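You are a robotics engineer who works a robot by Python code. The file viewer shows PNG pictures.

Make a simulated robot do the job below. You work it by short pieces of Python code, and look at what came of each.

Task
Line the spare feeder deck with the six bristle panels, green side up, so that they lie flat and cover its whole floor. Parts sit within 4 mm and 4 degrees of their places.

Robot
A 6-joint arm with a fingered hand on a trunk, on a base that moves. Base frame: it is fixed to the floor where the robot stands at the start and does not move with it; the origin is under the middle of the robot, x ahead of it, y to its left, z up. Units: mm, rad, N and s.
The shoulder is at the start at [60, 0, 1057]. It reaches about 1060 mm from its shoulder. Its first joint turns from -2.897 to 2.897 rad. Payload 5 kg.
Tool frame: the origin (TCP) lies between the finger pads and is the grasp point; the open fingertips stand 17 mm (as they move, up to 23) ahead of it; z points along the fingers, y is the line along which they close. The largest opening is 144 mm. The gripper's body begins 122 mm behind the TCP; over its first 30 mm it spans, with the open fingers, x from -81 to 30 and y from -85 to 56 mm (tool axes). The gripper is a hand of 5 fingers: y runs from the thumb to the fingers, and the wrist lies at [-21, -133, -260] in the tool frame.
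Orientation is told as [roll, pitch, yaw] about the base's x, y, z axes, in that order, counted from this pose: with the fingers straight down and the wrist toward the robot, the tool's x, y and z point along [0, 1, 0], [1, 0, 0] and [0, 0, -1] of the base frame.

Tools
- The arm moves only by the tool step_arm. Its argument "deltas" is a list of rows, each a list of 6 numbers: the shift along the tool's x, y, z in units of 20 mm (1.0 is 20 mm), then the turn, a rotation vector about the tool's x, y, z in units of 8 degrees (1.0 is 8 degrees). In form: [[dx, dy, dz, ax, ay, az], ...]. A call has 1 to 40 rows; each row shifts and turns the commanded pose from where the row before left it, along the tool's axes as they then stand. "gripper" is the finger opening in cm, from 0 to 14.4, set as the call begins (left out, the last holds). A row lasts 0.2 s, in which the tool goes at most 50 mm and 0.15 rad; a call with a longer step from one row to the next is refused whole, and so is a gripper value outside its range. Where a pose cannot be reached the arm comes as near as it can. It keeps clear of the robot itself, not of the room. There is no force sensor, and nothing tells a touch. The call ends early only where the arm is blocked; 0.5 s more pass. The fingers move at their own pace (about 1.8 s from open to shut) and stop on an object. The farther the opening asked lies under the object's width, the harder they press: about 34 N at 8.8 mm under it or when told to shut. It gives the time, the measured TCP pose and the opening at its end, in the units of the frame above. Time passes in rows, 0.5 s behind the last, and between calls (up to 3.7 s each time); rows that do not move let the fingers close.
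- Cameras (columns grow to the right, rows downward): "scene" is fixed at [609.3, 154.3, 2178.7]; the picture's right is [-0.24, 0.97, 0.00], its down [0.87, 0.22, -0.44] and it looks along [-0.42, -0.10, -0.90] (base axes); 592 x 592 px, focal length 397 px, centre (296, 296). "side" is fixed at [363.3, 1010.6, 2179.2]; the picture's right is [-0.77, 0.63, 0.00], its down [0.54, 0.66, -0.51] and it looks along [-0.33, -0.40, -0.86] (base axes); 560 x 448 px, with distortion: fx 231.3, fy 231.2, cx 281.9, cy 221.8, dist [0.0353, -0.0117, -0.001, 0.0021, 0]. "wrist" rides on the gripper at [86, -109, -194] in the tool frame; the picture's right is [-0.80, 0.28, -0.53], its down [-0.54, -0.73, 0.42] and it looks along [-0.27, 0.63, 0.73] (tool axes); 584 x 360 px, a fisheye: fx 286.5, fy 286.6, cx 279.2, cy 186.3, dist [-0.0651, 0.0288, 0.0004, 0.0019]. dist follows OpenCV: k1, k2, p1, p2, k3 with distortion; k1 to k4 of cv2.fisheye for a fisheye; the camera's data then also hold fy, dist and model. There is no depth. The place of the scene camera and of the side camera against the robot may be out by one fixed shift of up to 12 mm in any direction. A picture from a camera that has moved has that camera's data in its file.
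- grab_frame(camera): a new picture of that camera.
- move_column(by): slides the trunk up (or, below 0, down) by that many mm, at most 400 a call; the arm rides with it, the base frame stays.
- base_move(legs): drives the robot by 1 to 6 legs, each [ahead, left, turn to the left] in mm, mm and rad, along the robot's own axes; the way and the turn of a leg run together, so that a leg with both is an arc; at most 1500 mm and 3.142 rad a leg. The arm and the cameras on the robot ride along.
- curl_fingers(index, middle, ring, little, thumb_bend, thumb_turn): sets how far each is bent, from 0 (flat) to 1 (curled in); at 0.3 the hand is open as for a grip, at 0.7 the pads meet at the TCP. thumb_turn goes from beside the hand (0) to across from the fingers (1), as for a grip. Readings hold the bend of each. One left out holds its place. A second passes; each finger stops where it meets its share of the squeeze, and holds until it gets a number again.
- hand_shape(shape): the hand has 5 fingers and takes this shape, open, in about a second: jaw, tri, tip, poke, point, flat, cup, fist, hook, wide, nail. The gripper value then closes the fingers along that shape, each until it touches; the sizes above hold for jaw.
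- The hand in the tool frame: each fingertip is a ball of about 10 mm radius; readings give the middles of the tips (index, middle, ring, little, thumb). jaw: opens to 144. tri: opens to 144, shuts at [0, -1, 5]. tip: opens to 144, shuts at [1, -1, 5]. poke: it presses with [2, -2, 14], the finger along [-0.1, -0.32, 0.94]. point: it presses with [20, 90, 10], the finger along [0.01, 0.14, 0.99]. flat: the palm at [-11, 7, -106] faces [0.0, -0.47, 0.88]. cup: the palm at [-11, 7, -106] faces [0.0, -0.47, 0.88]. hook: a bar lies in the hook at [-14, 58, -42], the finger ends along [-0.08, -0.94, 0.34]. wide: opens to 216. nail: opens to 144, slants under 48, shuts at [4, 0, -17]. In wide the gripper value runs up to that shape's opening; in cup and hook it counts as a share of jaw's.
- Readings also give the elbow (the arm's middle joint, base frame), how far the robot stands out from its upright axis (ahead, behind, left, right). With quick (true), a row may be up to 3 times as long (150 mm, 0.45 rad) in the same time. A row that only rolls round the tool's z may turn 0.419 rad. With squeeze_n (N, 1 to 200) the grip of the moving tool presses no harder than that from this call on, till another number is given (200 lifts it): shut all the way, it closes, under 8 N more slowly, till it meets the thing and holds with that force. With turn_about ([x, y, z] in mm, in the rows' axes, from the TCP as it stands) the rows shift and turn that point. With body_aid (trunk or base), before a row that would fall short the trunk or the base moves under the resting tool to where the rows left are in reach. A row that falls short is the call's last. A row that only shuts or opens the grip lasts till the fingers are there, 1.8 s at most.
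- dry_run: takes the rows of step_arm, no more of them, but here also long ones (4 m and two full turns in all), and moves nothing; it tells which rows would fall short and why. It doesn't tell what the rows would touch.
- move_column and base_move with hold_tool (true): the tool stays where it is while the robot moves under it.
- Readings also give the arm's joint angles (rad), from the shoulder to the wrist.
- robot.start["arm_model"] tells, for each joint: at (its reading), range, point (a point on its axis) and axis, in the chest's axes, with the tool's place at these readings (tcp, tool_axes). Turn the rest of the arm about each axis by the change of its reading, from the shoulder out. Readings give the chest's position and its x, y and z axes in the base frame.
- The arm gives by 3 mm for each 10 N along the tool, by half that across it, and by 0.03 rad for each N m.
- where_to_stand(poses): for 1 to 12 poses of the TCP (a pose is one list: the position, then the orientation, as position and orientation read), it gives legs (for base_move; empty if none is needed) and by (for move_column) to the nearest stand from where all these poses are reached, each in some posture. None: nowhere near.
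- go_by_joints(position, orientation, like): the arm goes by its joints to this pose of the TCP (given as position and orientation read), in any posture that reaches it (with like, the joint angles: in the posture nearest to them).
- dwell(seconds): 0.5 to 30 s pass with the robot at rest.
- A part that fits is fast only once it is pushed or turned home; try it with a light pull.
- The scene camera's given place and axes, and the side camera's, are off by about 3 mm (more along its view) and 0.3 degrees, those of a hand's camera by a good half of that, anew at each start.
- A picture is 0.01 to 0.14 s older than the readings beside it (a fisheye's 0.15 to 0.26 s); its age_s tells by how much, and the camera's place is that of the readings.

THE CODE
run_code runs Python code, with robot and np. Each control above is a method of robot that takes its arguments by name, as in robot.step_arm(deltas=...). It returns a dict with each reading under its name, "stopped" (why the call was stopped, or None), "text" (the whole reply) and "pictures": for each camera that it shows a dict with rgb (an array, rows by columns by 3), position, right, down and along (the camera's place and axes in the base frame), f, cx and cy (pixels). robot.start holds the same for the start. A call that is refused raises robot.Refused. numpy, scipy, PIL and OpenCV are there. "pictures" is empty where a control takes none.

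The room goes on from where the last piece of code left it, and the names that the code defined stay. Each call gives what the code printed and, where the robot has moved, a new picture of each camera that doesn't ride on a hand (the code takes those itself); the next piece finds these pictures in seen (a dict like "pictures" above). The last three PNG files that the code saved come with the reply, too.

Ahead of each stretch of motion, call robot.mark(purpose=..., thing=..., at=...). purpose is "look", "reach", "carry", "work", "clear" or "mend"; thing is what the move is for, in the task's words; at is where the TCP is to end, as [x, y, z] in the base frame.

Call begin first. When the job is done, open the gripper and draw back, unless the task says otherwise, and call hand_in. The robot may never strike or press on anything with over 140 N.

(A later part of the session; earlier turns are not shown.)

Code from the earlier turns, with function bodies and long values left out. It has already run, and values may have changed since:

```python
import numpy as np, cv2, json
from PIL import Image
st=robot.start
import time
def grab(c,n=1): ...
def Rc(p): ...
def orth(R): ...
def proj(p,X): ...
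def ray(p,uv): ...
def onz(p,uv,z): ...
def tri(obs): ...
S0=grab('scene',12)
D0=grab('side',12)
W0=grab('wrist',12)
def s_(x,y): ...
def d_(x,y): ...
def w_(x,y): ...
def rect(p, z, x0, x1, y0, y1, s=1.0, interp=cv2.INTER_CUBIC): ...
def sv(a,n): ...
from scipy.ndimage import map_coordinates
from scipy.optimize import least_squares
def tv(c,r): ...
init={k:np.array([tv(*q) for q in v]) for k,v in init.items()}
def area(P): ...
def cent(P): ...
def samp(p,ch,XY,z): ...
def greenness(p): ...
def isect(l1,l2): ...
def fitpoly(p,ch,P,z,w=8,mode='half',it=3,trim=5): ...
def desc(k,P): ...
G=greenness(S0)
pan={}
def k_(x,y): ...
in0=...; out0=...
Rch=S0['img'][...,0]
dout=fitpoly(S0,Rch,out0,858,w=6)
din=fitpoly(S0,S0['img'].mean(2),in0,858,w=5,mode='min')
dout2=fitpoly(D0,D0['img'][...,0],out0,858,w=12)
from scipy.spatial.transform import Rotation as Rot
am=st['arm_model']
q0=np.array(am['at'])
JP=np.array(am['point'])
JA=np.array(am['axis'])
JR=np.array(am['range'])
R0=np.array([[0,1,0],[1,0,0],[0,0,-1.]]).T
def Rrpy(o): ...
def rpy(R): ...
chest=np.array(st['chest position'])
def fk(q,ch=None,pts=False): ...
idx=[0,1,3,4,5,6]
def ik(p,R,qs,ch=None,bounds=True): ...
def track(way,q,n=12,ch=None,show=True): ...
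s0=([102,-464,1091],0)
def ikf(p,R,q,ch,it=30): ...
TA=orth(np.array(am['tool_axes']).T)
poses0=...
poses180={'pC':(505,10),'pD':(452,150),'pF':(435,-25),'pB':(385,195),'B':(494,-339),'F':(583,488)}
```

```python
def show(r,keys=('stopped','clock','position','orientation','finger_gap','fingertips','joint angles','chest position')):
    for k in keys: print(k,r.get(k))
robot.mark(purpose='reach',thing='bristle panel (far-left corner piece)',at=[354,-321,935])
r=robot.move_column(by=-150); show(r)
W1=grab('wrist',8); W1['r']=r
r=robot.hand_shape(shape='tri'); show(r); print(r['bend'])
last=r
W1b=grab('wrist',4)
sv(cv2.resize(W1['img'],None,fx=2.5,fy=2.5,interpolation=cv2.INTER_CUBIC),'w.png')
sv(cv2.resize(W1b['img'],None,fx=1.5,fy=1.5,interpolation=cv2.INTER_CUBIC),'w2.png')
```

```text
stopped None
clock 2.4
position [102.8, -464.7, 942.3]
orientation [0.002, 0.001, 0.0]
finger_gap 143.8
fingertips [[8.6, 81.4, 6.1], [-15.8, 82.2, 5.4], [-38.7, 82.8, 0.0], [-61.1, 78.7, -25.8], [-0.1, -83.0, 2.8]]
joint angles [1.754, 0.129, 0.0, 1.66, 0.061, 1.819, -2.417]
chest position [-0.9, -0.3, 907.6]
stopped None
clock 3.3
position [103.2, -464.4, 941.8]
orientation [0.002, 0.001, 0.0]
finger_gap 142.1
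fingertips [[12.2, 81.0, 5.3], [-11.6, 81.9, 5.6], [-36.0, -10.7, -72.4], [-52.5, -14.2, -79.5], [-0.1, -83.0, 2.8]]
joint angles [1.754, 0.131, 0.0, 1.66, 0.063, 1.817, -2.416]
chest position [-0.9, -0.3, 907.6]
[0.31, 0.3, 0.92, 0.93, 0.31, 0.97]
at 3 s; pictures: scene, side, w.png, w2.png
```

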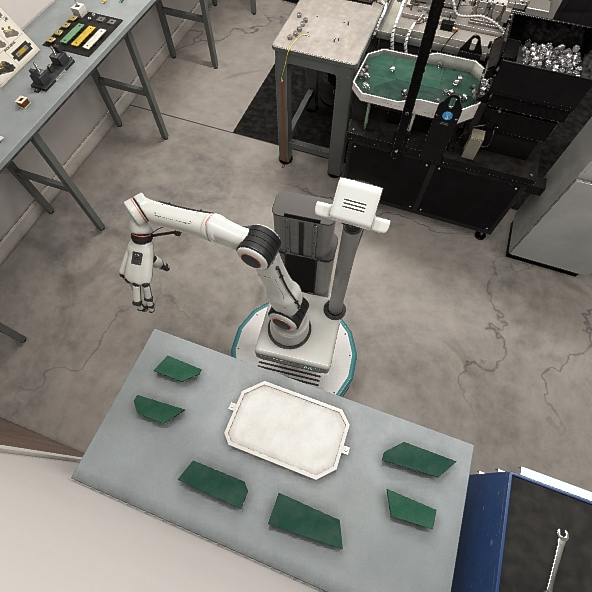

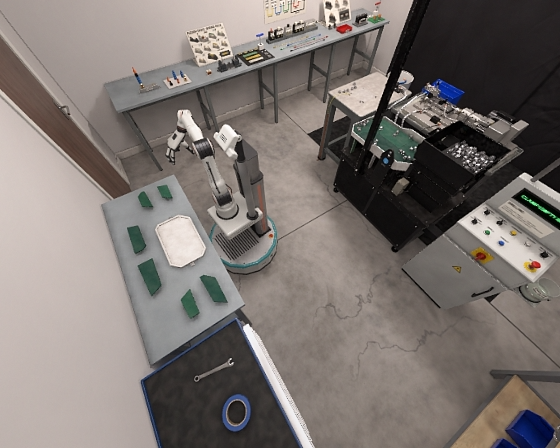

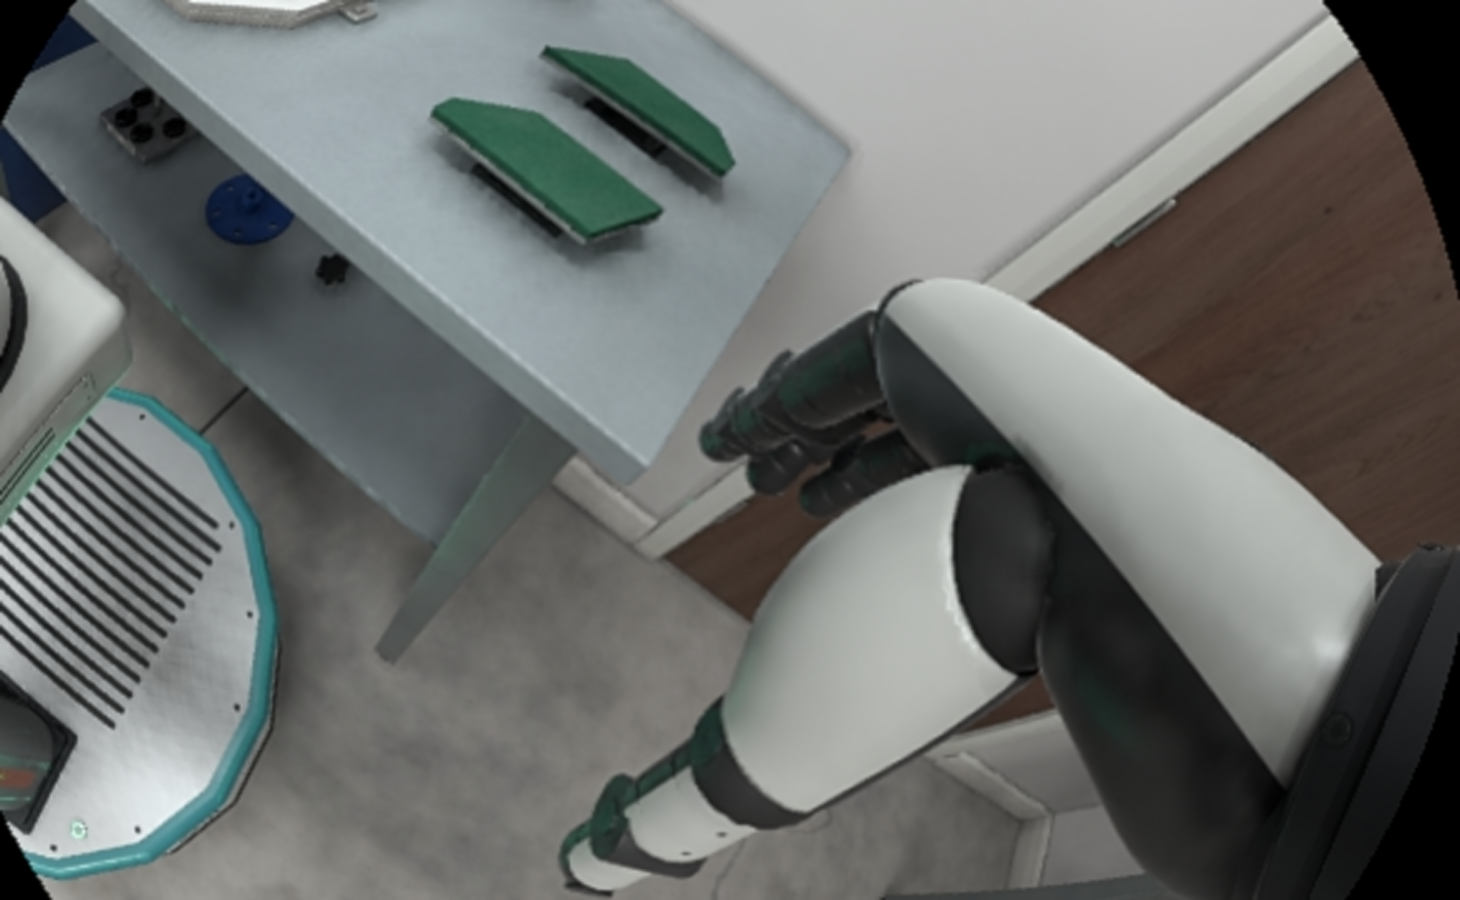

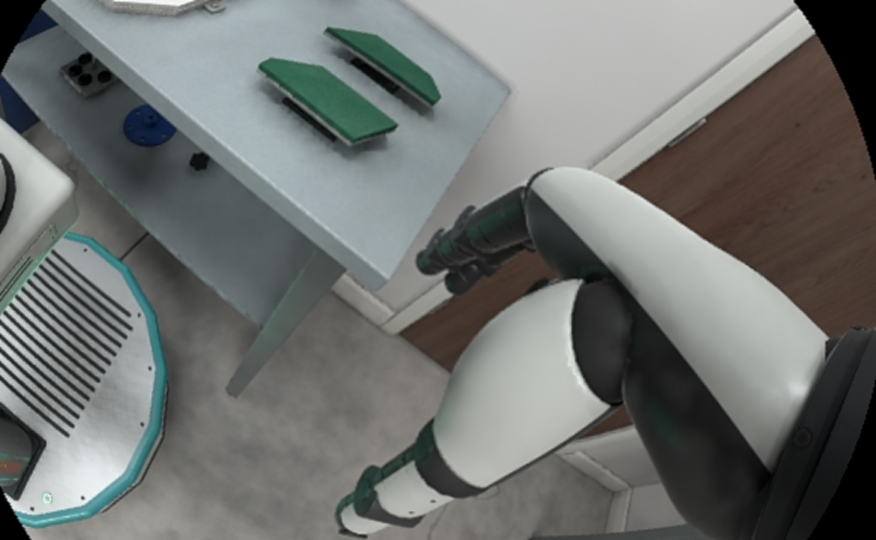

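```python
sv(cv2.resize(W1['img'][0:115,160:305],None,fx=10,fy=10,interpolation=cv2.INTER_CUBIC),'w.png')
sv(cv2.resize(W1['img'][0:30,55:165],None,fx=12,fy=12,interpolation=cv2.INTER_CUBIC),'w2.png')
for k in 'AB':
    print(k,proj(W1,np.c_[pan[k],np.full(5,873)]).round(1).tolist())
print({k:v for k,v in W1.items() if k in('position','right','down','along')})
print({k:v for k,v in W1b.items() if k in('position','right','down','along')})
```

```text
A [[185.7, 43.4], [179.6, 47.4], [241.0, 97.1], [268.5, 87.6], [218.8, 48.9]]
B [[221.0, 22.2], [291.9, 72.4], [295.4, 68.7], [289.2, 55.0], [253.8, 27.8]]
{'position': array([  -7.1, -378.1, 1137.2]), 'right': array([ 0.2839, -0.7972,  0.5328]), 'down': array([-0.7275, -0.541 , -0.4218]), 'along': array([ 0.6246, -0.2679, -0.7336])}
{'position': array([  -6.4, -378.9, 1138. ]), 'right': array([ 0.2841, -0.798 ,  0.5315]), 'down': array([-0.7275, -0.5404, -0.4228]), 'along': array([ 0.6246, -0.2665, -0.734 ])}
at 3 s; pictures: w.png, w2.png
```

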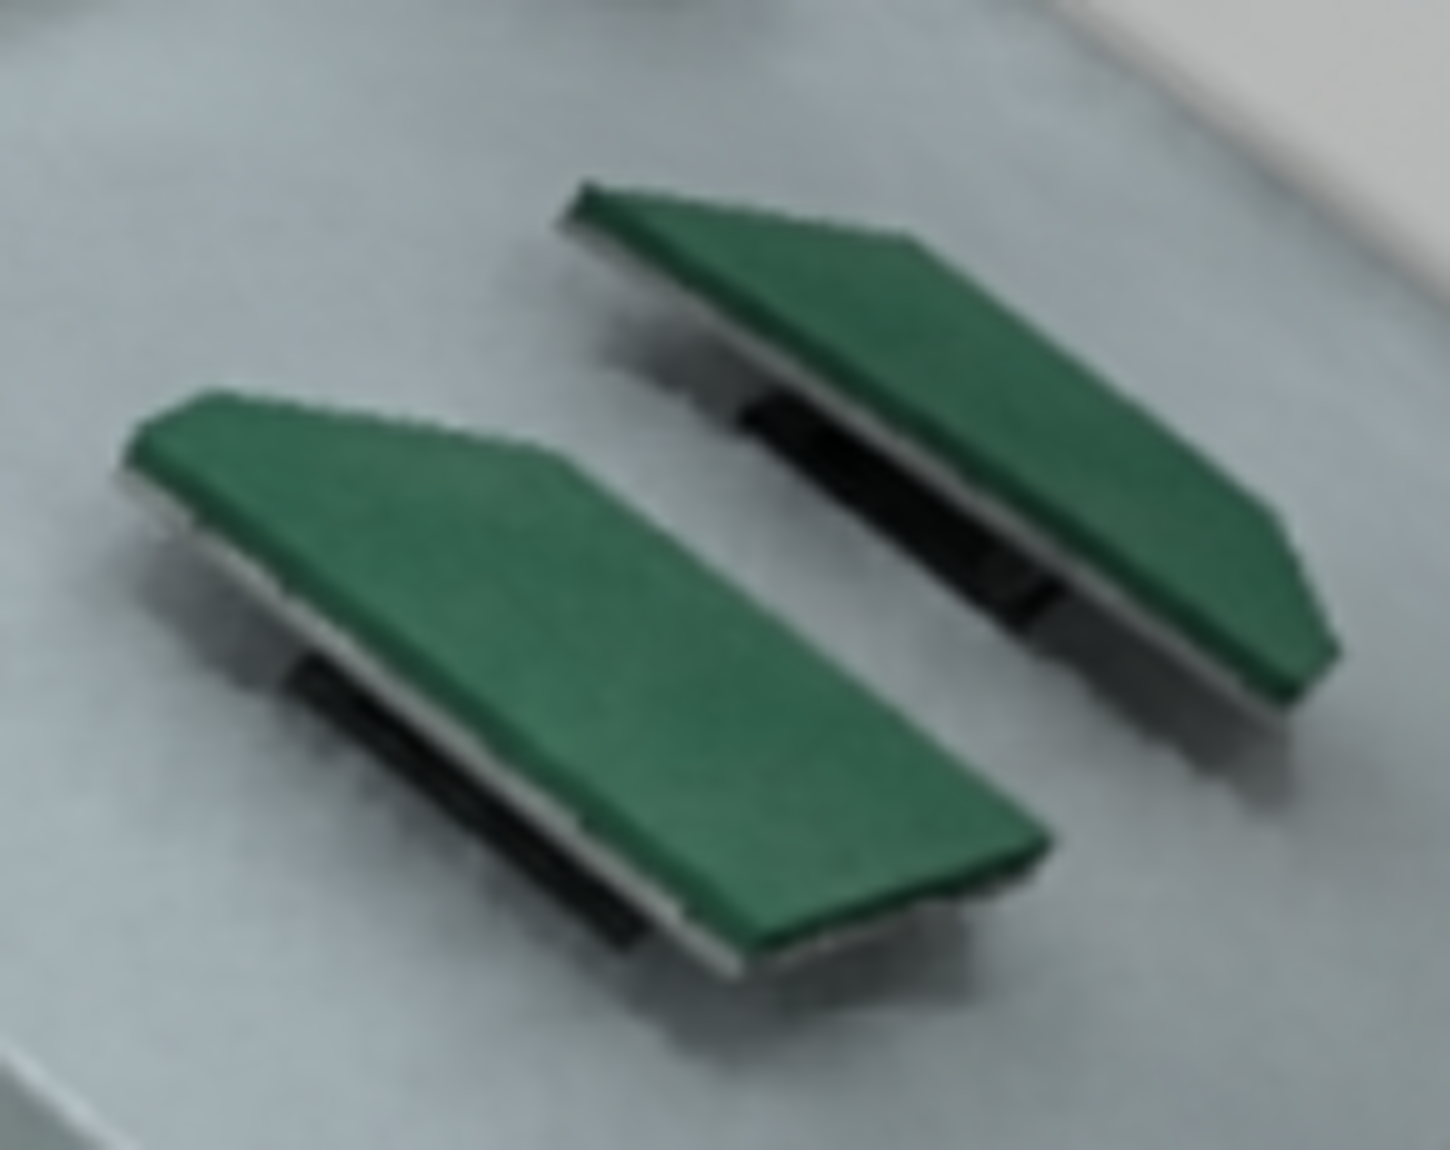

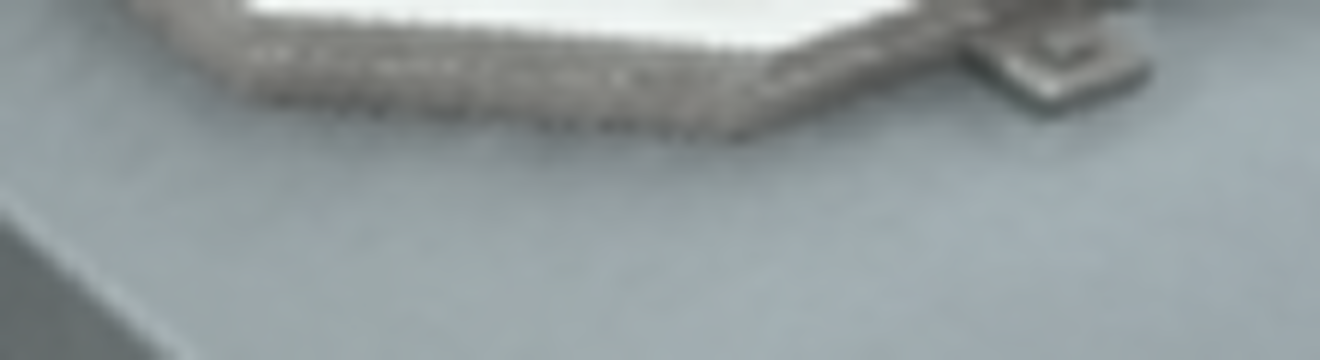

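```python
from scipy.interpolate import CubicSpline
from scipy.spatial.transform import Slerp
def pose(r): return np.array(r['position'],float),Rrpy(r['orientation'])
def Ryt(yaw_deg,tilt_deg=0,pitch_deg=0):
    # yaw about base z; tilt about tool x (positive: finger side low); pitch about tool y
    return Rrpy([0,0,np.radians(yaw_deg)])@Rot.from_rotvec([np.radians(tilt_deg),0,0]).as_matrix()@Rot.from_rotvec([0,np.radians(pitch_deg),0]).as_matrix()
print('y axis with +tilt',Ryt(0,10)[:,1])
def rows_from(poses,p,R):
    rows=[]
    for pn,Rn in poses:
        d=R.T@(pn-p)/20; a=Rot.from_matrix(R.T@Rn).as_rotvec()/np.radians(8)
        rows.append([float(x) for x in np.r_[d,a]]); p,R=pn,Rn
    return rows
def bez(C,s):
    C=[np.array(c,float) for c in C]
    while len(C)>1: C=[a*(1-s)+b*s for a,b in zip(C[:-1],C[1:])]
    return C[0]
def timed(fun,vmax=42,wmax=0.135,ramp=3,v0=0.0,v1=0.0):
    # fun(s)->(p,R); sample with a trapezoid speed profile
    ss=np.linspace(0,1,401); P=[fun(s) for s in ss]
    c=[0]
    for (a,Ra),(b,Rb) in zip(P[:-1],P[1:]):
        c.append(c[-1]+max(np.linalg.norm(b-a)/vmax,np.linalg.norm(cv2.Rodrigues(Ra.T@Rb)[0])/wmax,1e-9))
    c=np.array(c); T=c[-1]; n=max(2,int(np.ceil(T)))
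    while True:
        i=np.arange(n); w=np.minimum(1,np.minimum(v0+(i+.7)/ramp,v1+(n-i-.3)/ramp))
        if w.sum()>=T: break
        n+=1
    u=np.cumsum(w)/w.sum()*T
    return [fun(np.interp(x,c,ss)) for x in u]
def sm(s,a=0,b=1):
    s=np.clip((s-a)/(b-a),0,1); return s*s*(3-2*s)
def slerp(Ra,Rb,s): return Ra@Rot.from_rotvec(Rot.from_matrix(Ra.T@Rb).as_rotvec()*s).as_matrix()
LOG=[]
def go(poses,start=None,**kw):
    global last,cmd
    p,R=cmd if start is None else start
    r=robot.step_arm(deltas=rows_from(poses,p,R),**kw); last=r; cmd=poses[-1]
    pm,Rm=pose(r)
    print('rows',len(poses),'stopped',r['stopped'],'t',r['clock'],'pos',pm,'err',(pm-cmd[0]).round(1),'rot err deg',np.degrees(Rot.from_matrix(Rm@cmd[1].T).as_rotvec()).round(2))
    print('  gap',r['finger_gap'],'tips',[r['fingertips'][i] for i in (0,1,4)],'q',r['joint angles'],'chest',r['chest position'])
    LOG.append((cmd,r)); return r
def dry(poses,start=None):
    p,R=cmd if start is None else start
    d=robot.dry_run(deltas=rows_from(poses,p,R)); print(d['text']); return d
cmd=pose(last)
p0,Ra=cmd; p1=np.array([354,-316,922.]); Rb=Ryt(-6.8)
path=timed(lambda s:(bez([p0,[200,-400,950],[345,-322,950],p1],s),slerp(Ra,Rb,sm(s))))
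dry(path)
r=go(path,gripper=8.8)
W2=grab('wrist',8); W2['r']=r; S2=grab('scene',6)
sv(cv2.resize(W2['img'],None,fx=2.5,fy=2.5,interpolation=cv2.INTER_CUBIC),'w.png')
```

```text
y axis with +tilt [ 0.98480775  0.         -0.17364818]
every row is in reach
fingertips at the last pose, as now bent (base frame): [[436.0, -313.0, 917.0], [434.0, -337.0, 916.0], [339.0, -350.0, 994.0], [334.0, -366.0, 1002.0], [271.0, -306.0, 919.0]]
rows 10 stopped None t 5.8 pos [ 353.1 -316.2  922.7] err [-0.9 -0.2  0.7] rot err deg [-0.21  0.14  0.1 ]
  gap 87.9 tips [[12.0, 54.5, 5.0], [-13.0, 53.0, 4.7], [0.3, -55.5, 4.4]] q [1.112, -0.244, 0.0, 2.101, 0.318, 1.173, -1.592] chest [0.6, -0.2, 908.3]
at 6 s; pictures: scene, side, w.png
```

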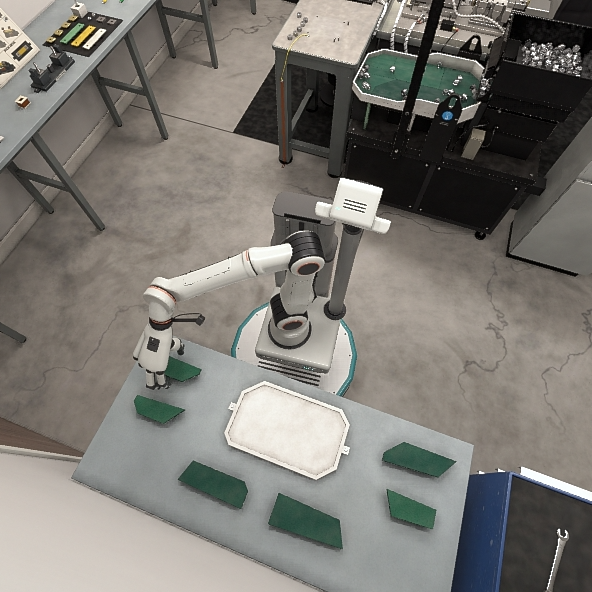

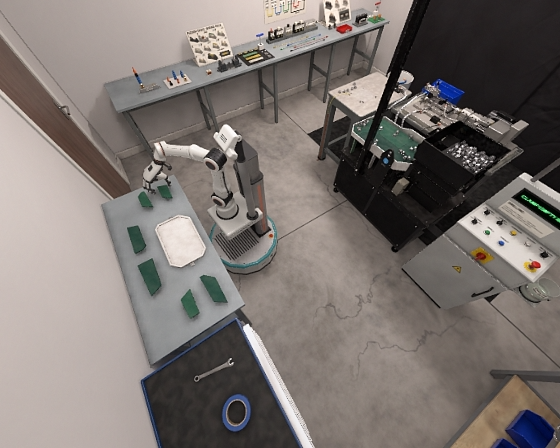

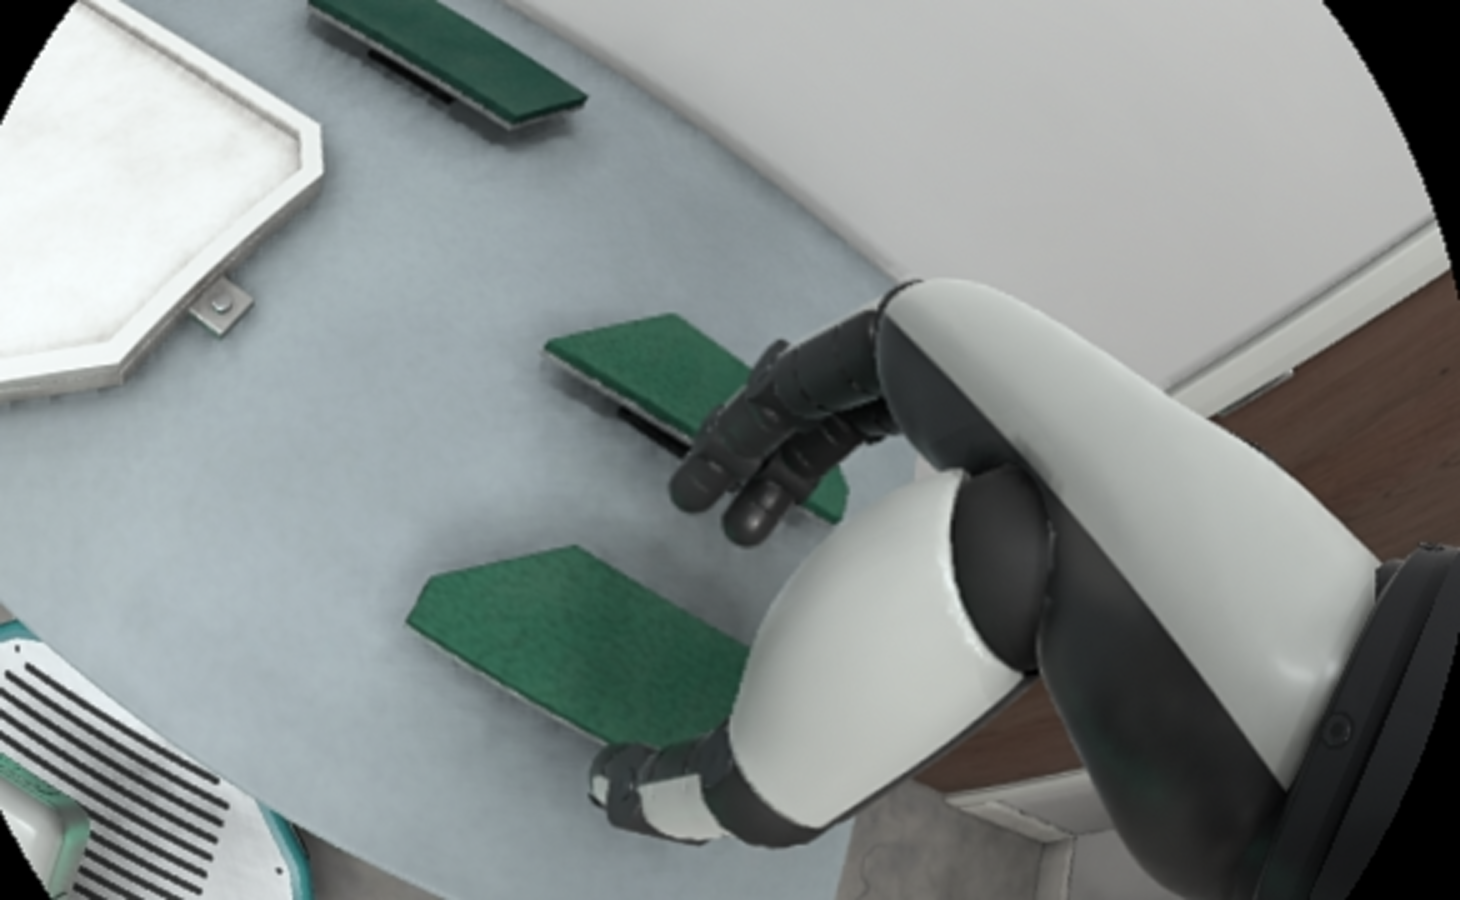

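```python
sv(cv2.resize(W2['img'][0:170,0:140],None,fx=7,fy=7,interpolation=cv2.INTER_CUBIC),'w.png')
sv(cv2.resize(W2['img'][115:345,150:345],None,fx=6,fy=6,interpolation=cv2.INTER_CUBIC),'w2.png')
print(proj(W2,[pose(last)[0]+pose(last)[1]@np.array(t) for t in last['fingertips']]).round(1))
```

```text
[[279.6 193.3]
 [300.  208.2]
 [375.  252. ]
 [399.8 259.8]
 [251.5 306.7]]
at 6 s; pictures: w.png, w2.png
```

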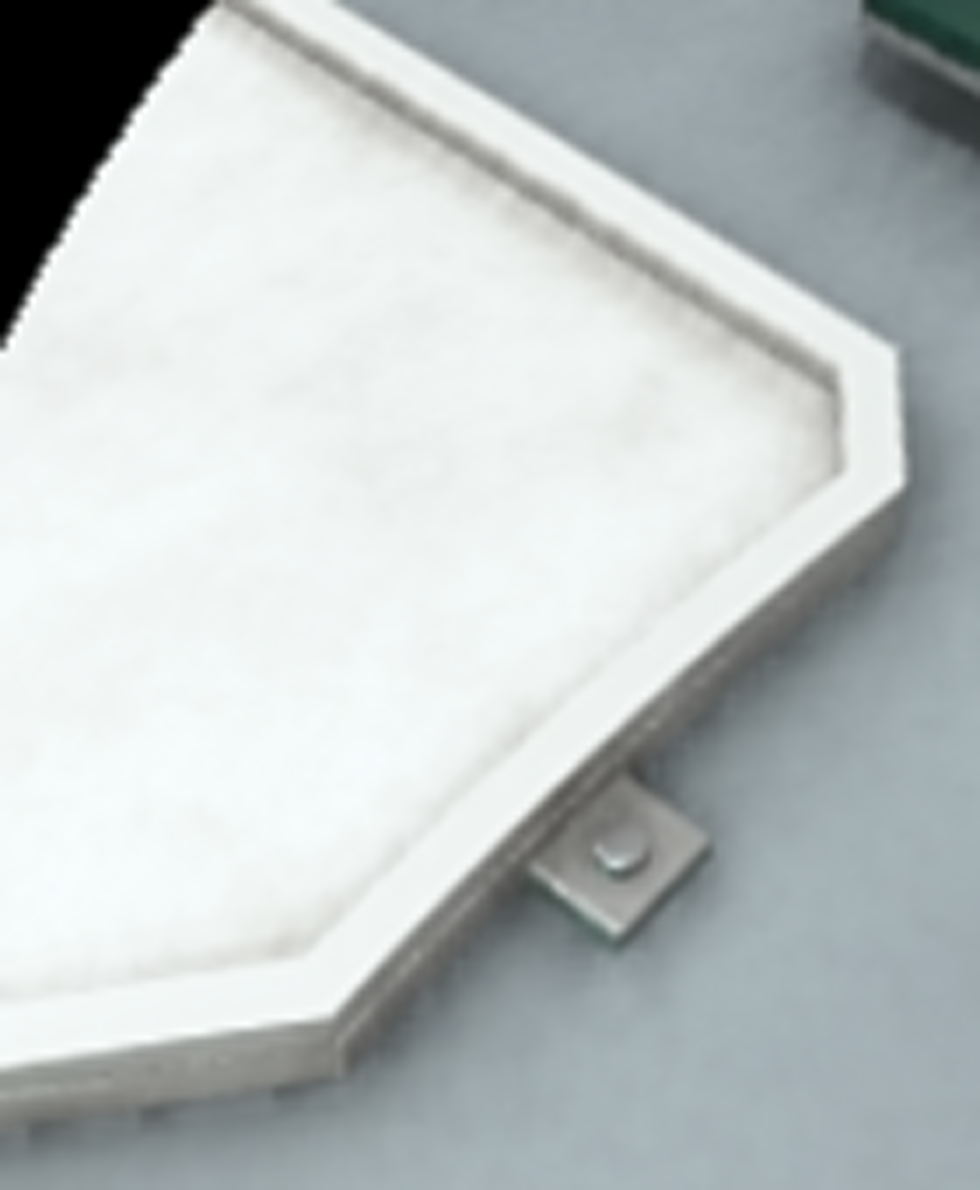

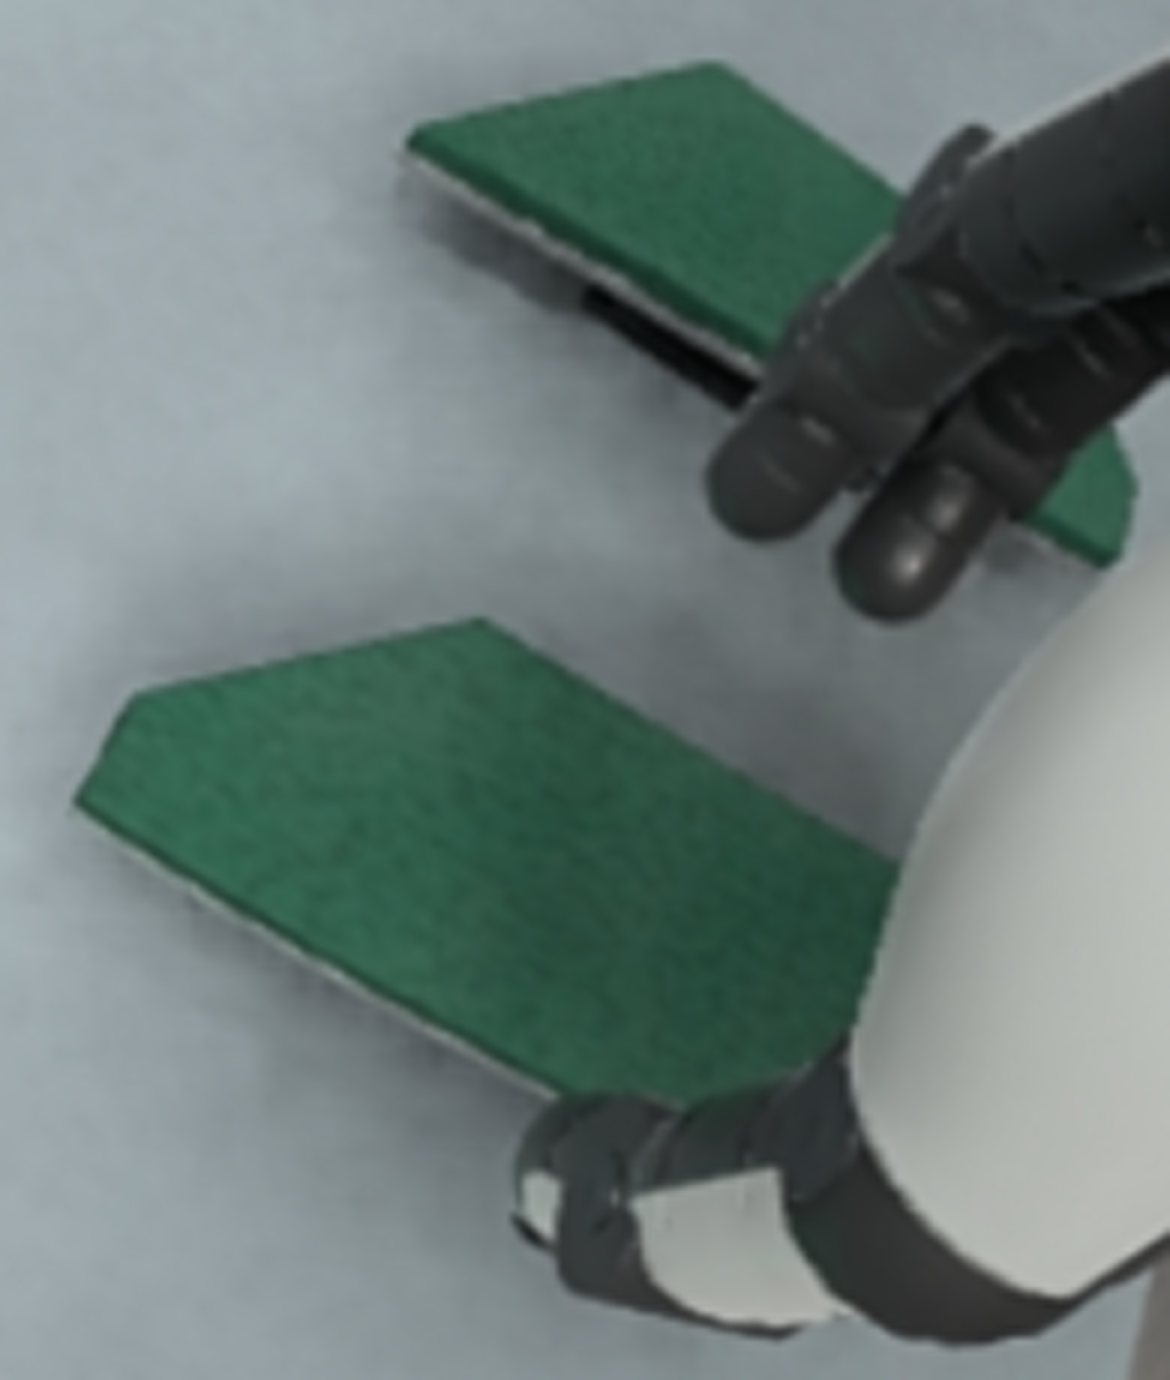

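```python
def corr(p,c):
    # c: shift(3) and rotvec(3, deg) in camera axes
    R=orth(Rc(p)); q=dict(p); q['position']=p['position']+R.T@c[:3]
    R2=cv2.Rodrigues(np.radians(np.array(c[3:6],float)))[0].T@R; q['right'],q['down'],q['along']=R2; return q
def lum(p): return p['img'].mean(2)
def offs(P,d):
    L=[]
    for a,b in zip(P,np.roll(P,-1,0)):
        e=(b-a)/np.linalg.norm(b-a); n=np.array([e[1],-e[0]]); L.append((n,n@a+d))
    return np.array([isect(L[i-1],L[i]) for i in range(len(L))])
def find_edge(cam,ch,a3,b3,sign,w=3.0,step=2.0,trim=2.5,minc=8,mask=None,ins=None):
    # a3->b3 3D segment; search along image normal pointing to the right-hand side in the base xy (outward); sign=+1: value falls outward
    u=proj(cam,np.linspace(a3,b3,30)); L=np.linalg.norm(np.diff(u,axis=0),axis=1).sum()
    if L<2*trim+1: return np.zeros((0,2))
    ts=np.arange(trim,L-trim,step)/L; X=a3+ts[:,None]*(b3-a3); e=(b3-a3)/np.linalg.norm(b3-a3)
    if (((X-cam['position'])@cam['along'])<20).any(): return np.zeros((0,2))
    U=proj(cam,X); T=proj(cam,X+e)-U; T/=np.linalg.norm(T,axis=1)[:,None]; N=np.c_[T[:,1],-T[:,0]]
    o=proj(cam,X+np.array([e[1],-e[0],0]))-U; N*=np.sign((N*o).sum(1))[:,None]
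    ss=np.arange(-w-1,w+1.01,.125); out=[]; H,W=ch.shape
    for u,n in zip(U,N):
        if not(w+1<u[0]<W-w-2 and w+1<u[1]<H-w-2): continue
        if mask is not None and mask[int(round(u[1])),int(round(u[0]))]: continue
        pts=u+ss[:,None]*n; v=sign*map_coordinates(ch,[pts[:,1],pts[:,0]],order=1)
        g=v[:-16]-v[16:]; s2=ss[8:-8]; j=np.argmax(g)
        if j==0 or j==len(g)-1 or g[j]<minc: continue
        wt=np.maximum(g-0.6*g[j],0)*(np.abs(s2-s2[j])<1.6); out.append(u+n*(wt*s2).sum()/wt.sum())
    return np.array(out).reshape(-1,2)
def edge_res(cam,a3,b3,uv):
    d=ray(cam,uv); n=np.cross(a3-cam['position'],b3-cam['position']); n/=np.linalg.norm(n); return d@n*cam['f']
def facing(cam,a,b):
    e=b[:2]-a[:2]; return np.array([e[1],-e[0]])@(cam['position'][:2]-a[:2])>0
def handmask(p):
    I=p['img']; m=np.zeros(I.shape[:2],np.uint8)
    if p.get('model')=='fisheye':
        cv2.fillPoly(m,[np.array([(584,360),(285,360),(285,290),(300,235),(335,195),(365,180),(345,150),(345,115),(375,105),(584,200)])],1)
        dark=(I.max(2)<85)&(greenness(p)<9); dark=cv2.morphologyEx(dark.astype(np.uint8),cv2.MORPH_OPEN,np.ones((7,7),np.uint8)); m|=dark
        m=cv2.dilate(m,np.ones((9,9),np.uint8))
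    return m
# parameters
PR={}; SG={}
def addp(k,v,s): PR[k]=np.atleast_1d(np.array(v,float)).copy(); SG[k]=(PR[k].copy(),np.broadcast_to(np.array(s,float),PR[k].shape).copy())
addp('scene',np.zeros(6),[7,7,8,.3,.3,.3]); addp('side',np.zeros(6),[7,7,8,.35,.35,.3]); addp('wrist',np.zeros(6),[1.6,1.6,2,.2,.2,.2])
for k in pan: addp('P'+k,(pan[k]+[0,6]).ravel(),30)
addp('dout',(dout+[0,6]).ravel(),30); addp('zt',873,20); addp('tg',6,3); addp('zr',860,20); addp('rw',12,3); addp('hr',6,4)
PR['scene'][:3]=orth(Rc(S0))@[0,6,0]; PR['side'][:3]=orth(Rc(D0))@[0,6,0]
V={'S0':(S0,'scene'),'D0':(D0,'side'),'W0':(W0,'wrist'),'W1':(W1,'wrist'),'W2':(W2,'wrist')}
for n,(p,c) in V.items():
    if c=='wrist': addp('v'+n,np.zeros(6),[.5,.5,.5,.06,.06,.06])
def camof(n,PR=PR):
    p,c=V[n]; return corr(p,PR[c]+(PR['v'+n] if c=='wrist' else 0))
def seg(kind,i,PR,cam=None,face=False):
    if kind[0]=='P': P=PR[kind].reshape(-1,2); z=PR['zt'][0]-(PR['tg'][0] if face else 0)
    elif kind=='dout': P=PR['dout'].reshape(-1,2); z=PR['zr'][0]
    elif kind=='din': P=offs(PR['dout'].reshape(-1,2),-PR['rw'][0]); z=PR['zr'][0]
    elif kind=='dfl': P=offs(PR['dout'].reshape(-1,2),-PR['rw'][0]); z=PR['zr'][0]-PR['hr'][0]
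    return np.r_[P[i],z],np.r_[P[(i+1)%len(P)],z]
def collect(n,kinds,w=3):
    cam=camof(n); p,c=V[n]; Gc=greenness(p); Lc=lum(p); m=handmask(p); O=[]
    for kind in kinds:
        N=8 if kind[0]=='d' else len(PR[kind])//2
        for i in range(N):
            a,b=seg(kind,i,PR); f=facing(cam,a,b)
            if kind[0]=='P':
                a,b=seg(kind,i,PR,face=f); uv=find_edge(cam,Gc,a,b,1,w,minc=7,mask=m); wt=0.35 if f else 1
            elif kind=='dout': uv=find_edge(cam,Lc,a,b,1,w,minc=20,mask=m); wt=0.6 if f else 1
            elif kind in('din','dfl'):
                if c!='wrist' or f: continue
                a1,b1=seg('din',i,PR); a2,b2=seg('dfl',i,PR)
                if np.abs(edge_res(cam,a1,b1,proj(cam,(a2+b2)/2)))[0]<2.5: continue
                uv=find_edge(cam,Lc,a,b,-1 if kind=='din' else 1,min(w,2.5),minc=15,mask=m); wt=0.5
            if len(uv)>=3: O.append((n,kind,i,f,uv,wt*{'scene':1,'side':.5,'wrist':1}[c]))
    return O
def solve(O,free=None,verbose=True):
    keys=[k for k in PR if free is None or k in free]; sz=[len(PR[k]) for k in keys]; ix=np.r_[0,np.cumsum(sz)]
    def un(x):
        Q=dict(PR); Q.update({k:x[ix[j]:ix[j+1]] for j,k in enumerate(keys)}); return Q
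    def f(x,parts=False):
        Q=un(x); cams={n:camof(n,Q) for n in set(o[0] for o in O)}; res=[]
        for n,kind,i,fc,uv,wt in O:
            a,b=seg(kind,i,Q,face=fc); res.append(edge_res(cams[n],a,b,uv)*(1 if parts else wt/0.25/np.sqrt(max(1,len(uv)/6))))
        if parts: return res
        return np.concatenate(res+[(Q[k]-SG[k][0])/SG[k][1] for k in keys])
    r=least_squares(f,np.concatenate([PR[k] for k in keys]),loss='soft_l1',f_scale=1.5,max_nfev=12)
    PR.update(un(r.x)); sd=np.sqrt(np.diag(np.linalg.inv(r.jac.T@r.jac))); SD={k:sd[ix[j]:ix[j+1]] for j,k in enumerate(keys)}
    res=f(r.x,True)
    if verbose:
        for n in sorted(set(o[0] for o in O)):
            rr=np.concatenate([x for x,o in zip(res,O) if o[0]==n]); print(n,len(rr),'med abs',np.median(np.abs(rr)).round(2),end='; ')
        print()
    return SD,res
allk=['P'+k for k in pan]+['dout']
t=time.time()
for it,w in enumerate((5,3,2.5)):
    O=[]
    for n in V: O+=collect(n,allk+(['din','dfl'] if it else []),w if n[0]=='W' else 2.5)
    SD,res=solve(O)
print(time.time()-t)
for k in PR:
    if k[0]!='P' and k!='dout': print(k,PR[k].round(2),SD[k].round(2))
for k in allk: desc(k,PR[k].reshape(-1,2))
```

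```text
D0 213 med abs 0.06; S0 559 med abs 0.06; W0 292 med abs 0.4; W1 131 med abs 0.16; W2 264 med abs 1.27; 
D0 213 med abs 0.06; S0 559 med abs 0.05; W0 293 med abs 0.09; W1 137 med abs 0.1; W2 367 med abs 0.06; 
D0 211 med abs 0.06; S0 557 med abs 0.05; W0 298 med abs 0.1; W1 140 med abs 0.08; W2 439 med abs 0.07; 
223.819593667984
scene [ 3.32 -2.78 -4.26  0.25  0.22  0.05] [4.93 5.29 4.11 0.23 0.19 0.15]
side [ 6.45 -1.05 -4.62  0.01  0.07  0.16] [5.76 5.22 6.   0.19 0.2  0.19]
wrist [ 0.5  -0.47  2.83  0.08 -0.02  0.09] [1.56 1.56 2.69 0.1  0.12 0.11]
zt [883.63] [2.45]
tg [5.59] [0.46]
zr [868.69] [2.5]
rw [12.99] [0.48]
hr [6.48] [0.64]
vW0 [ 0.08 -0.27 -0.08  0.04  0.03 -0.01] [0.45 0.46 0.48 0.05 0.05 0.05]
vW1 [ 0.14 -0.21 -0.2   0.07  0.02  0.02] [0.45 0.47 0.5  0.06 0.05 0.06]
vW2 [-0.17  0.5   0.47 -0.16 -0.06 -0.  ] [0.47 0.56 0.6  0.09 0.07 0.05]
PD area 15142 c [675. 204.]
   [[649.8, 298.2], [623.2, 112.7], [707.5, 102.5], [716.8, 320.3]]
   len [187.4  84.9 217.9  70.5] ang [ -98.2   -6.9   87.6 -161.8]
PC area 12854 c [643.7 -78. ]
   [[640.5, 21.3], [618.6, 4.4], [600.0, -162.1], [660.6, -188.8], [689.5, 15.9]]
   len [ 27.7 167.6  66.2 206.8  49.3] ang [-142.3  -96.4  -23.8   82.   173.7]
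PF area 7645 c [576.1 493.8]
   [[558.3, 564.7], [537.4, 419.5], [604.3, 441.7], [609.2, 560.0]]
   len [146.7  70.5 118.4  51.1] ang [-98.2  18.3  87.6 174.7]
PE area 11466 c [434.8 498.4]
   [[413.6, 612.9], [395.2, 451.9], [440.6, 394.6], [462.6, 395.5], [469.6, 563.1]]
   len [162.   73.1  22.  167.7  75. ] ang [-96.5 -51.6   2.3  87.6 138.4]
PB area 7539 c [ 485.3 -330.9]
   [[463.5, -240.4], [457.3, -409.7], [481.8, -406.3], [509.7, -384.1], [521.0, -291.3]]
   len [169.4  24.7  35.7  93.5  76.8] ang [-92.1   7.8  38.5  83.1 138.5]
PA area 7503 c [ 345.4 -313.2]
   [[344.0, -236.6], [326.9, -234.5], [308.7, -361.3], [369.0, -387.2], [380.5, -282.2]]
   len [ 17.2 128.2  65.6 105.7  58.4] ang [173.  -98.2 -23.2  83.7 128.7]
dout area 78116 c [437.4  91.4]
   [[361.2, -83.7], [500.8, -99.2], [531.3, -74.7], [562.9, 211.3], [519.4, 265.6], [381.3, 281.0], [341.0, 247.6], [310.8, -20.6]]
   len [140.4  39.2 287.8  69.6 138.9  52.3 269.9  80.8] ang [  -6.3   38.7   83.7  128.8  173.6 -140.4  -96.4  -51.4]
at 6 s; pictures: none, as the robot has not moved
```

```python
def solve(O,free=None,verbose=True,nit=6,extra=None):
    keys=[k for k in PR if free is None or k in free]; sz=[len(PR[k]) for k in keys]; ix=np.r_[0,np.cumsum(sz)]; pos={k:j for j,k in enumerate(keys)}
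    base={n:(V[n][0]['position'],orth(Rc(V[n][0]))) for n in set(o[0] for o in O)}
    dc=[ray(V[o[0]][0],o[4])@base[o[0]][1].T for o in O]
    W=[o[5]/0.25/np.sqrt(max(1,len(o[4])/6)) for o in O]
    def camk(n): return [V[n][1]]+(['v'+n] if V[n][1]=='wrist' else [])
    def camp(n,Q):
        c=sum(Q[k] for k in camk(n)); p,R=base[n]; return p+R.T@c[:3],cv2.Rodrigues(np.radians(c[3:6]))[0].T@R
    def one(j,cp,ab):
        a=ab[0]-cp[0]; b=ab[1]-cp[0]; n=np.array([a[1]*b[2]-a[2]*b[1],a[2]*b[0]-a[0]*b[2],a[0]*b[1]-a[1]*b[0]]); n/=np.sqrt(n@n)
        return dc[j]@(cp[1]@n)*V[O[j][0]][0]['f']
    sk=[(o[1],o[2],o[3]) for o in O]; us=list(set(sk)); off=np.r_[0,np.cumsum([len(d) for d in dc])]
    for it in range(nit):
        C={n:camp(n,PR) for n in base}; Sg={s:seg(s[0],s[1],PR,face=s[2]) for s in us}
        res=[one(j,C[O[j][0]],Sg[sk[j]]) for j in range(len(O))]
        J=np.zeros((off[-1],ix[-1]))
        for k in keys:
            cn=[n for n in base if k in camk(n)]; sn=[s for s in us if k in deps(s[0])]
            for m in range(len(PR[k])):
                Q=dict(PR); Q[k]=PR[k].copy(); Q[k][m]+=1e-3
                C2={n:camp(n,Q) for n in cn}; S2_={s:seg(s[0],s[1],Q,face=s[2]) for s in sn}
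                for j in range(len(O)):
                    if O[j][0] in C2 or sk[j] in S2_:
                        J[off[j]:off[j+1],ix[pos[k]]+m]=(one(j,C2.get(O[j][0],C[O[j][0]]),S2_.get(sk[j],Sg[sk[j]]))-res[j])/1e-3
        r=np.concatenate(res); w=np.concatenate([np.full(len(d),x) for d,x in zip(dc,W)])
        w=w/(1+(r/(0.4 if it>1 else 2))**2)**.5
        x=np.concatenate([PR[k] for k in keys]); x0=np.concatenate([SG[k][0] for k in keys]); s0=np.concatenate([SG[k][1] for k in keys])
        A=np.r_[J*w[:,None],np.diag(1/s0)]; b=np.r_[r*w,(x-x0)/s0]
        if extra is not None:
            e0=extra(PR); Je=np.zeros((len(e0),ix[-1]))
            for k in keys:
                if k not in extra.keys: continue
                for m in range(len(PR[k])):
                    Q=dict(PR); Q[k]=PR[k].copy(); Q[k][m]+=1e-3; Je[:,ix[pos[k]]+m]=(extra(Q)-e0)/1e-3
            A=np.r_[A,Je]; b=np.r_[b,e0]
        H=A.T@A; d=-np.linalg.solve(H,A.T@b); x=x+d
        for k in keys: PR[k]=x[ix[pos[k]]:ix[pos[k]+1]].copy()
        if it>1 and np.abs(d).max()<0.02: break
    sd=np.sqrt(np.diag(np.linalg.inv(H))); SD={k:sd[ix[j]:ix[j+1]] for j,k in enumerate(keys)}
    if verbose:
        for n in sorted(base):
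            rr=np.concatenate([x for x,o in zip(res,O) if o[0]==n]); print(n,len(rr),np.median(np.abs(rr)).round(2),end='; ')
        print()
    return SD,res
def deps(kind):
    if kind[0]=='P': return (kind,'zt','tg')
    return ('dout','zr','rw','hr')
for n in ('W0','W1','W2'): SG['v'+n][1][:]=[.7,.7,.7,.1,.1,.1]
for k in pan: PR['P'+k]=(pan[k]+(cent(PR['P'+k].reshape(-1,2))-cent(pan[k]))).ravel(); 
_find=find_edge
def find_edge(cam,ch,a3,b3,sign,w=3.0,**kw):
    u=proj(cam,[a3,b3]); L=np.linalg.norm(u[1]-u[0])
    if L<14: kw.update(step=0.7,trim=1.8)
    return _find(cam,ch,a3,b3,sign,w,**kw)
t=time.time()
for it in range(2):
    O=[]
    for n in V: O+=collect(n,allk+['din','dfl'],2.5)
    SD,res=solve(O)
print(time.time()-t)
for k in PR:
    if k[0]!='P' and k!='dout': print(k,PR[k].round(2),SD[k].round(2))
for k in allk: desc(k,PR[k].reshape(-1,2))
def overlay(n,segs,box=None,s=4,cam=None,name='o.png'):
    cam=cam or camof(n); I=cam['img']; x0,y0,x1,y1=box or (0,0,I.shape[1],I.shape[0])
    im=np.clip(cv2.resize(I[y0:y1,x0:x1],None,fx=s,fy=s,interpolation=cv2.INTER_CUBIC),0,255).astype(np.uint8).copy()
    for a,b,col in segs:
        X=np.linspace(a,b,25)
        if (((X-cam['position'])@cam['along'])<5).any(): continue
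        u=((proj(cam,X)-[x0,y0]+.5)*s-.5)
        cv2.polylines(im,[np.round(u*8).astype(np.int32)],False,col,1,cv2.LINE_AA,3)
    Image.fromarray(im).save(name)
def prism(P,zs,col=(255,0,0)):
    return [(np.r_[P[i],z],np.r_[P[(i+1)%len(P)],z],col) for z in zs for i in range(len(P))]
zt=PR['zt'][0]
sg=prism(PR['PA'].reshape(-1,2),[zt])+prism(PR['PB'].reshape(-1,2),[zt])+prism(PR['PA'].reshape(-1,2),[zt-10],(255,255,0))+prism(PR['PB'].reshape(-1,2),[zt-10],(255,255,0))
overlay('W2',sg,(150,115,345,345),5,name='o.png'); overlay('W1',sg,(160,0,305,115),8,name='o2.png')
```

```text
D0 324 0.07; S0 600 0.05; W0 316 0.09; W1 147 0.08; W2 439 0.07; 
D0 322 0.07; S0 599 0.05; W0 313 0.09; W1 148 0.07; W2 438 0.07; 
2.666599988937378
scene [ 3.9  -3.94 -3.21  0.21  0.21  0.03] [4.44 4.73 3.77 0.2  0.18 0.15]
side [ 6.52 -1.06 -4.25  0.03  0.08  0.14] [4.97 5.05 5.55 0.18 0.18 0.18]
wrist [ 0.53 -0.65  2.3   0.05 -0.07  0.07] [1.5  1.52 1.84 0.1  0.13 0.11]
zt [883.9] [2.01]
tg [5.66] [0.49]
zr [869.22] [2.05]
rw [12.97] [0.49]
hr [6.48] [0.65]
vW0 [ 0.   -0.44 -0.07  0.06  0.05 -0.  ] [0.62 0.56 0.63 0.07 0.07 0.07]
vW1 [ 0.1  -0.19 -0.27  0.1   0.04  0.02] [0.61 0.59 0.62 0.07 0.08 0.09]
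vW2 [-0.    0.5   0.62 -0.14 -0.11 -0.  ] [0.6  0.58 0.63 0.08 0.08 0.07]
PD area 15125 c [674.3 204.2]
   [[649.1, 298.4], [622.6, 112.9], [706.8, 102.8], [716.0, 320.4]]
   len [187.3  84.8 217.8  70.4] ang [ -98.1   -6.9   87.6 -161.8]
PC area 12823 c [643.2 -77.7]
   [[639.9, 21.7], [618.2, 4.7], [599.7, -161.8], [660.0, -188.5], [688.9, 16.2]]
   len [ 27.6 167.6  66.  206.7  49.3] ang [-141.9  -96.3  -23.8   82.   173.6]
PF area 7635 c [575.4 493.8]
   [[557.5, 564.7], [536.7, 419.6], [603.6, 441.8], [608.4, 560.0]]
   len [146.6  70.4 118.3  51.1] ang [-98.2  18.4  87.7 174.7]
PE area 11404 c [434.2 498.7]
   [[412.9, 612.7], [394.6, 451.9], [437.1, 398.3], [462.0, 395.7], [469.0, 563.0]]
   len [161.8  68.4  25.  167.4  74.9] ang [-96.5 -51.6  -6.   87.6 138.4]
PB area 7530 c [ 485.  -330.5]
   [[463.3, -240.0], [457.0, -406.7], [477.4, -409.0], [509.4, -383.4], [520.6, -290.6]]
   len [166.8  20.5  41.   93.4  76.5] ang [-92.1  -6.4  38.6  83.2 138.5]
PA area 7480 c [ 345.3 -312.8]
   [[343.9, -236.3], [326.5, -234.9], [308.6, -360.9], [368.7, -386.7], [380.3, -281.7]]
   len [ 17.5 127.3  65.4 105.6  58.1] ang [175.2 -98.1 -23.2  83.7 128.7]
dout area 77956 c [436.9  91.6]
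   [[360.8, -83.3], [500.3, -98.8], [530.7, -74.2], [562.4, 211.5], [518.8, 265.7], [380.8, 281.0], [340.6, 247.6], [310.4, -20.2]]
   len [140.3  39.2 287.4  69.6 138.8  52.4 269.5  80.8] ang [  -6.3   38.9   83.7  128.8  173.7 -140.3  -96.4  -51.4]
at 6 s; pictures: o.png, o2.png
```

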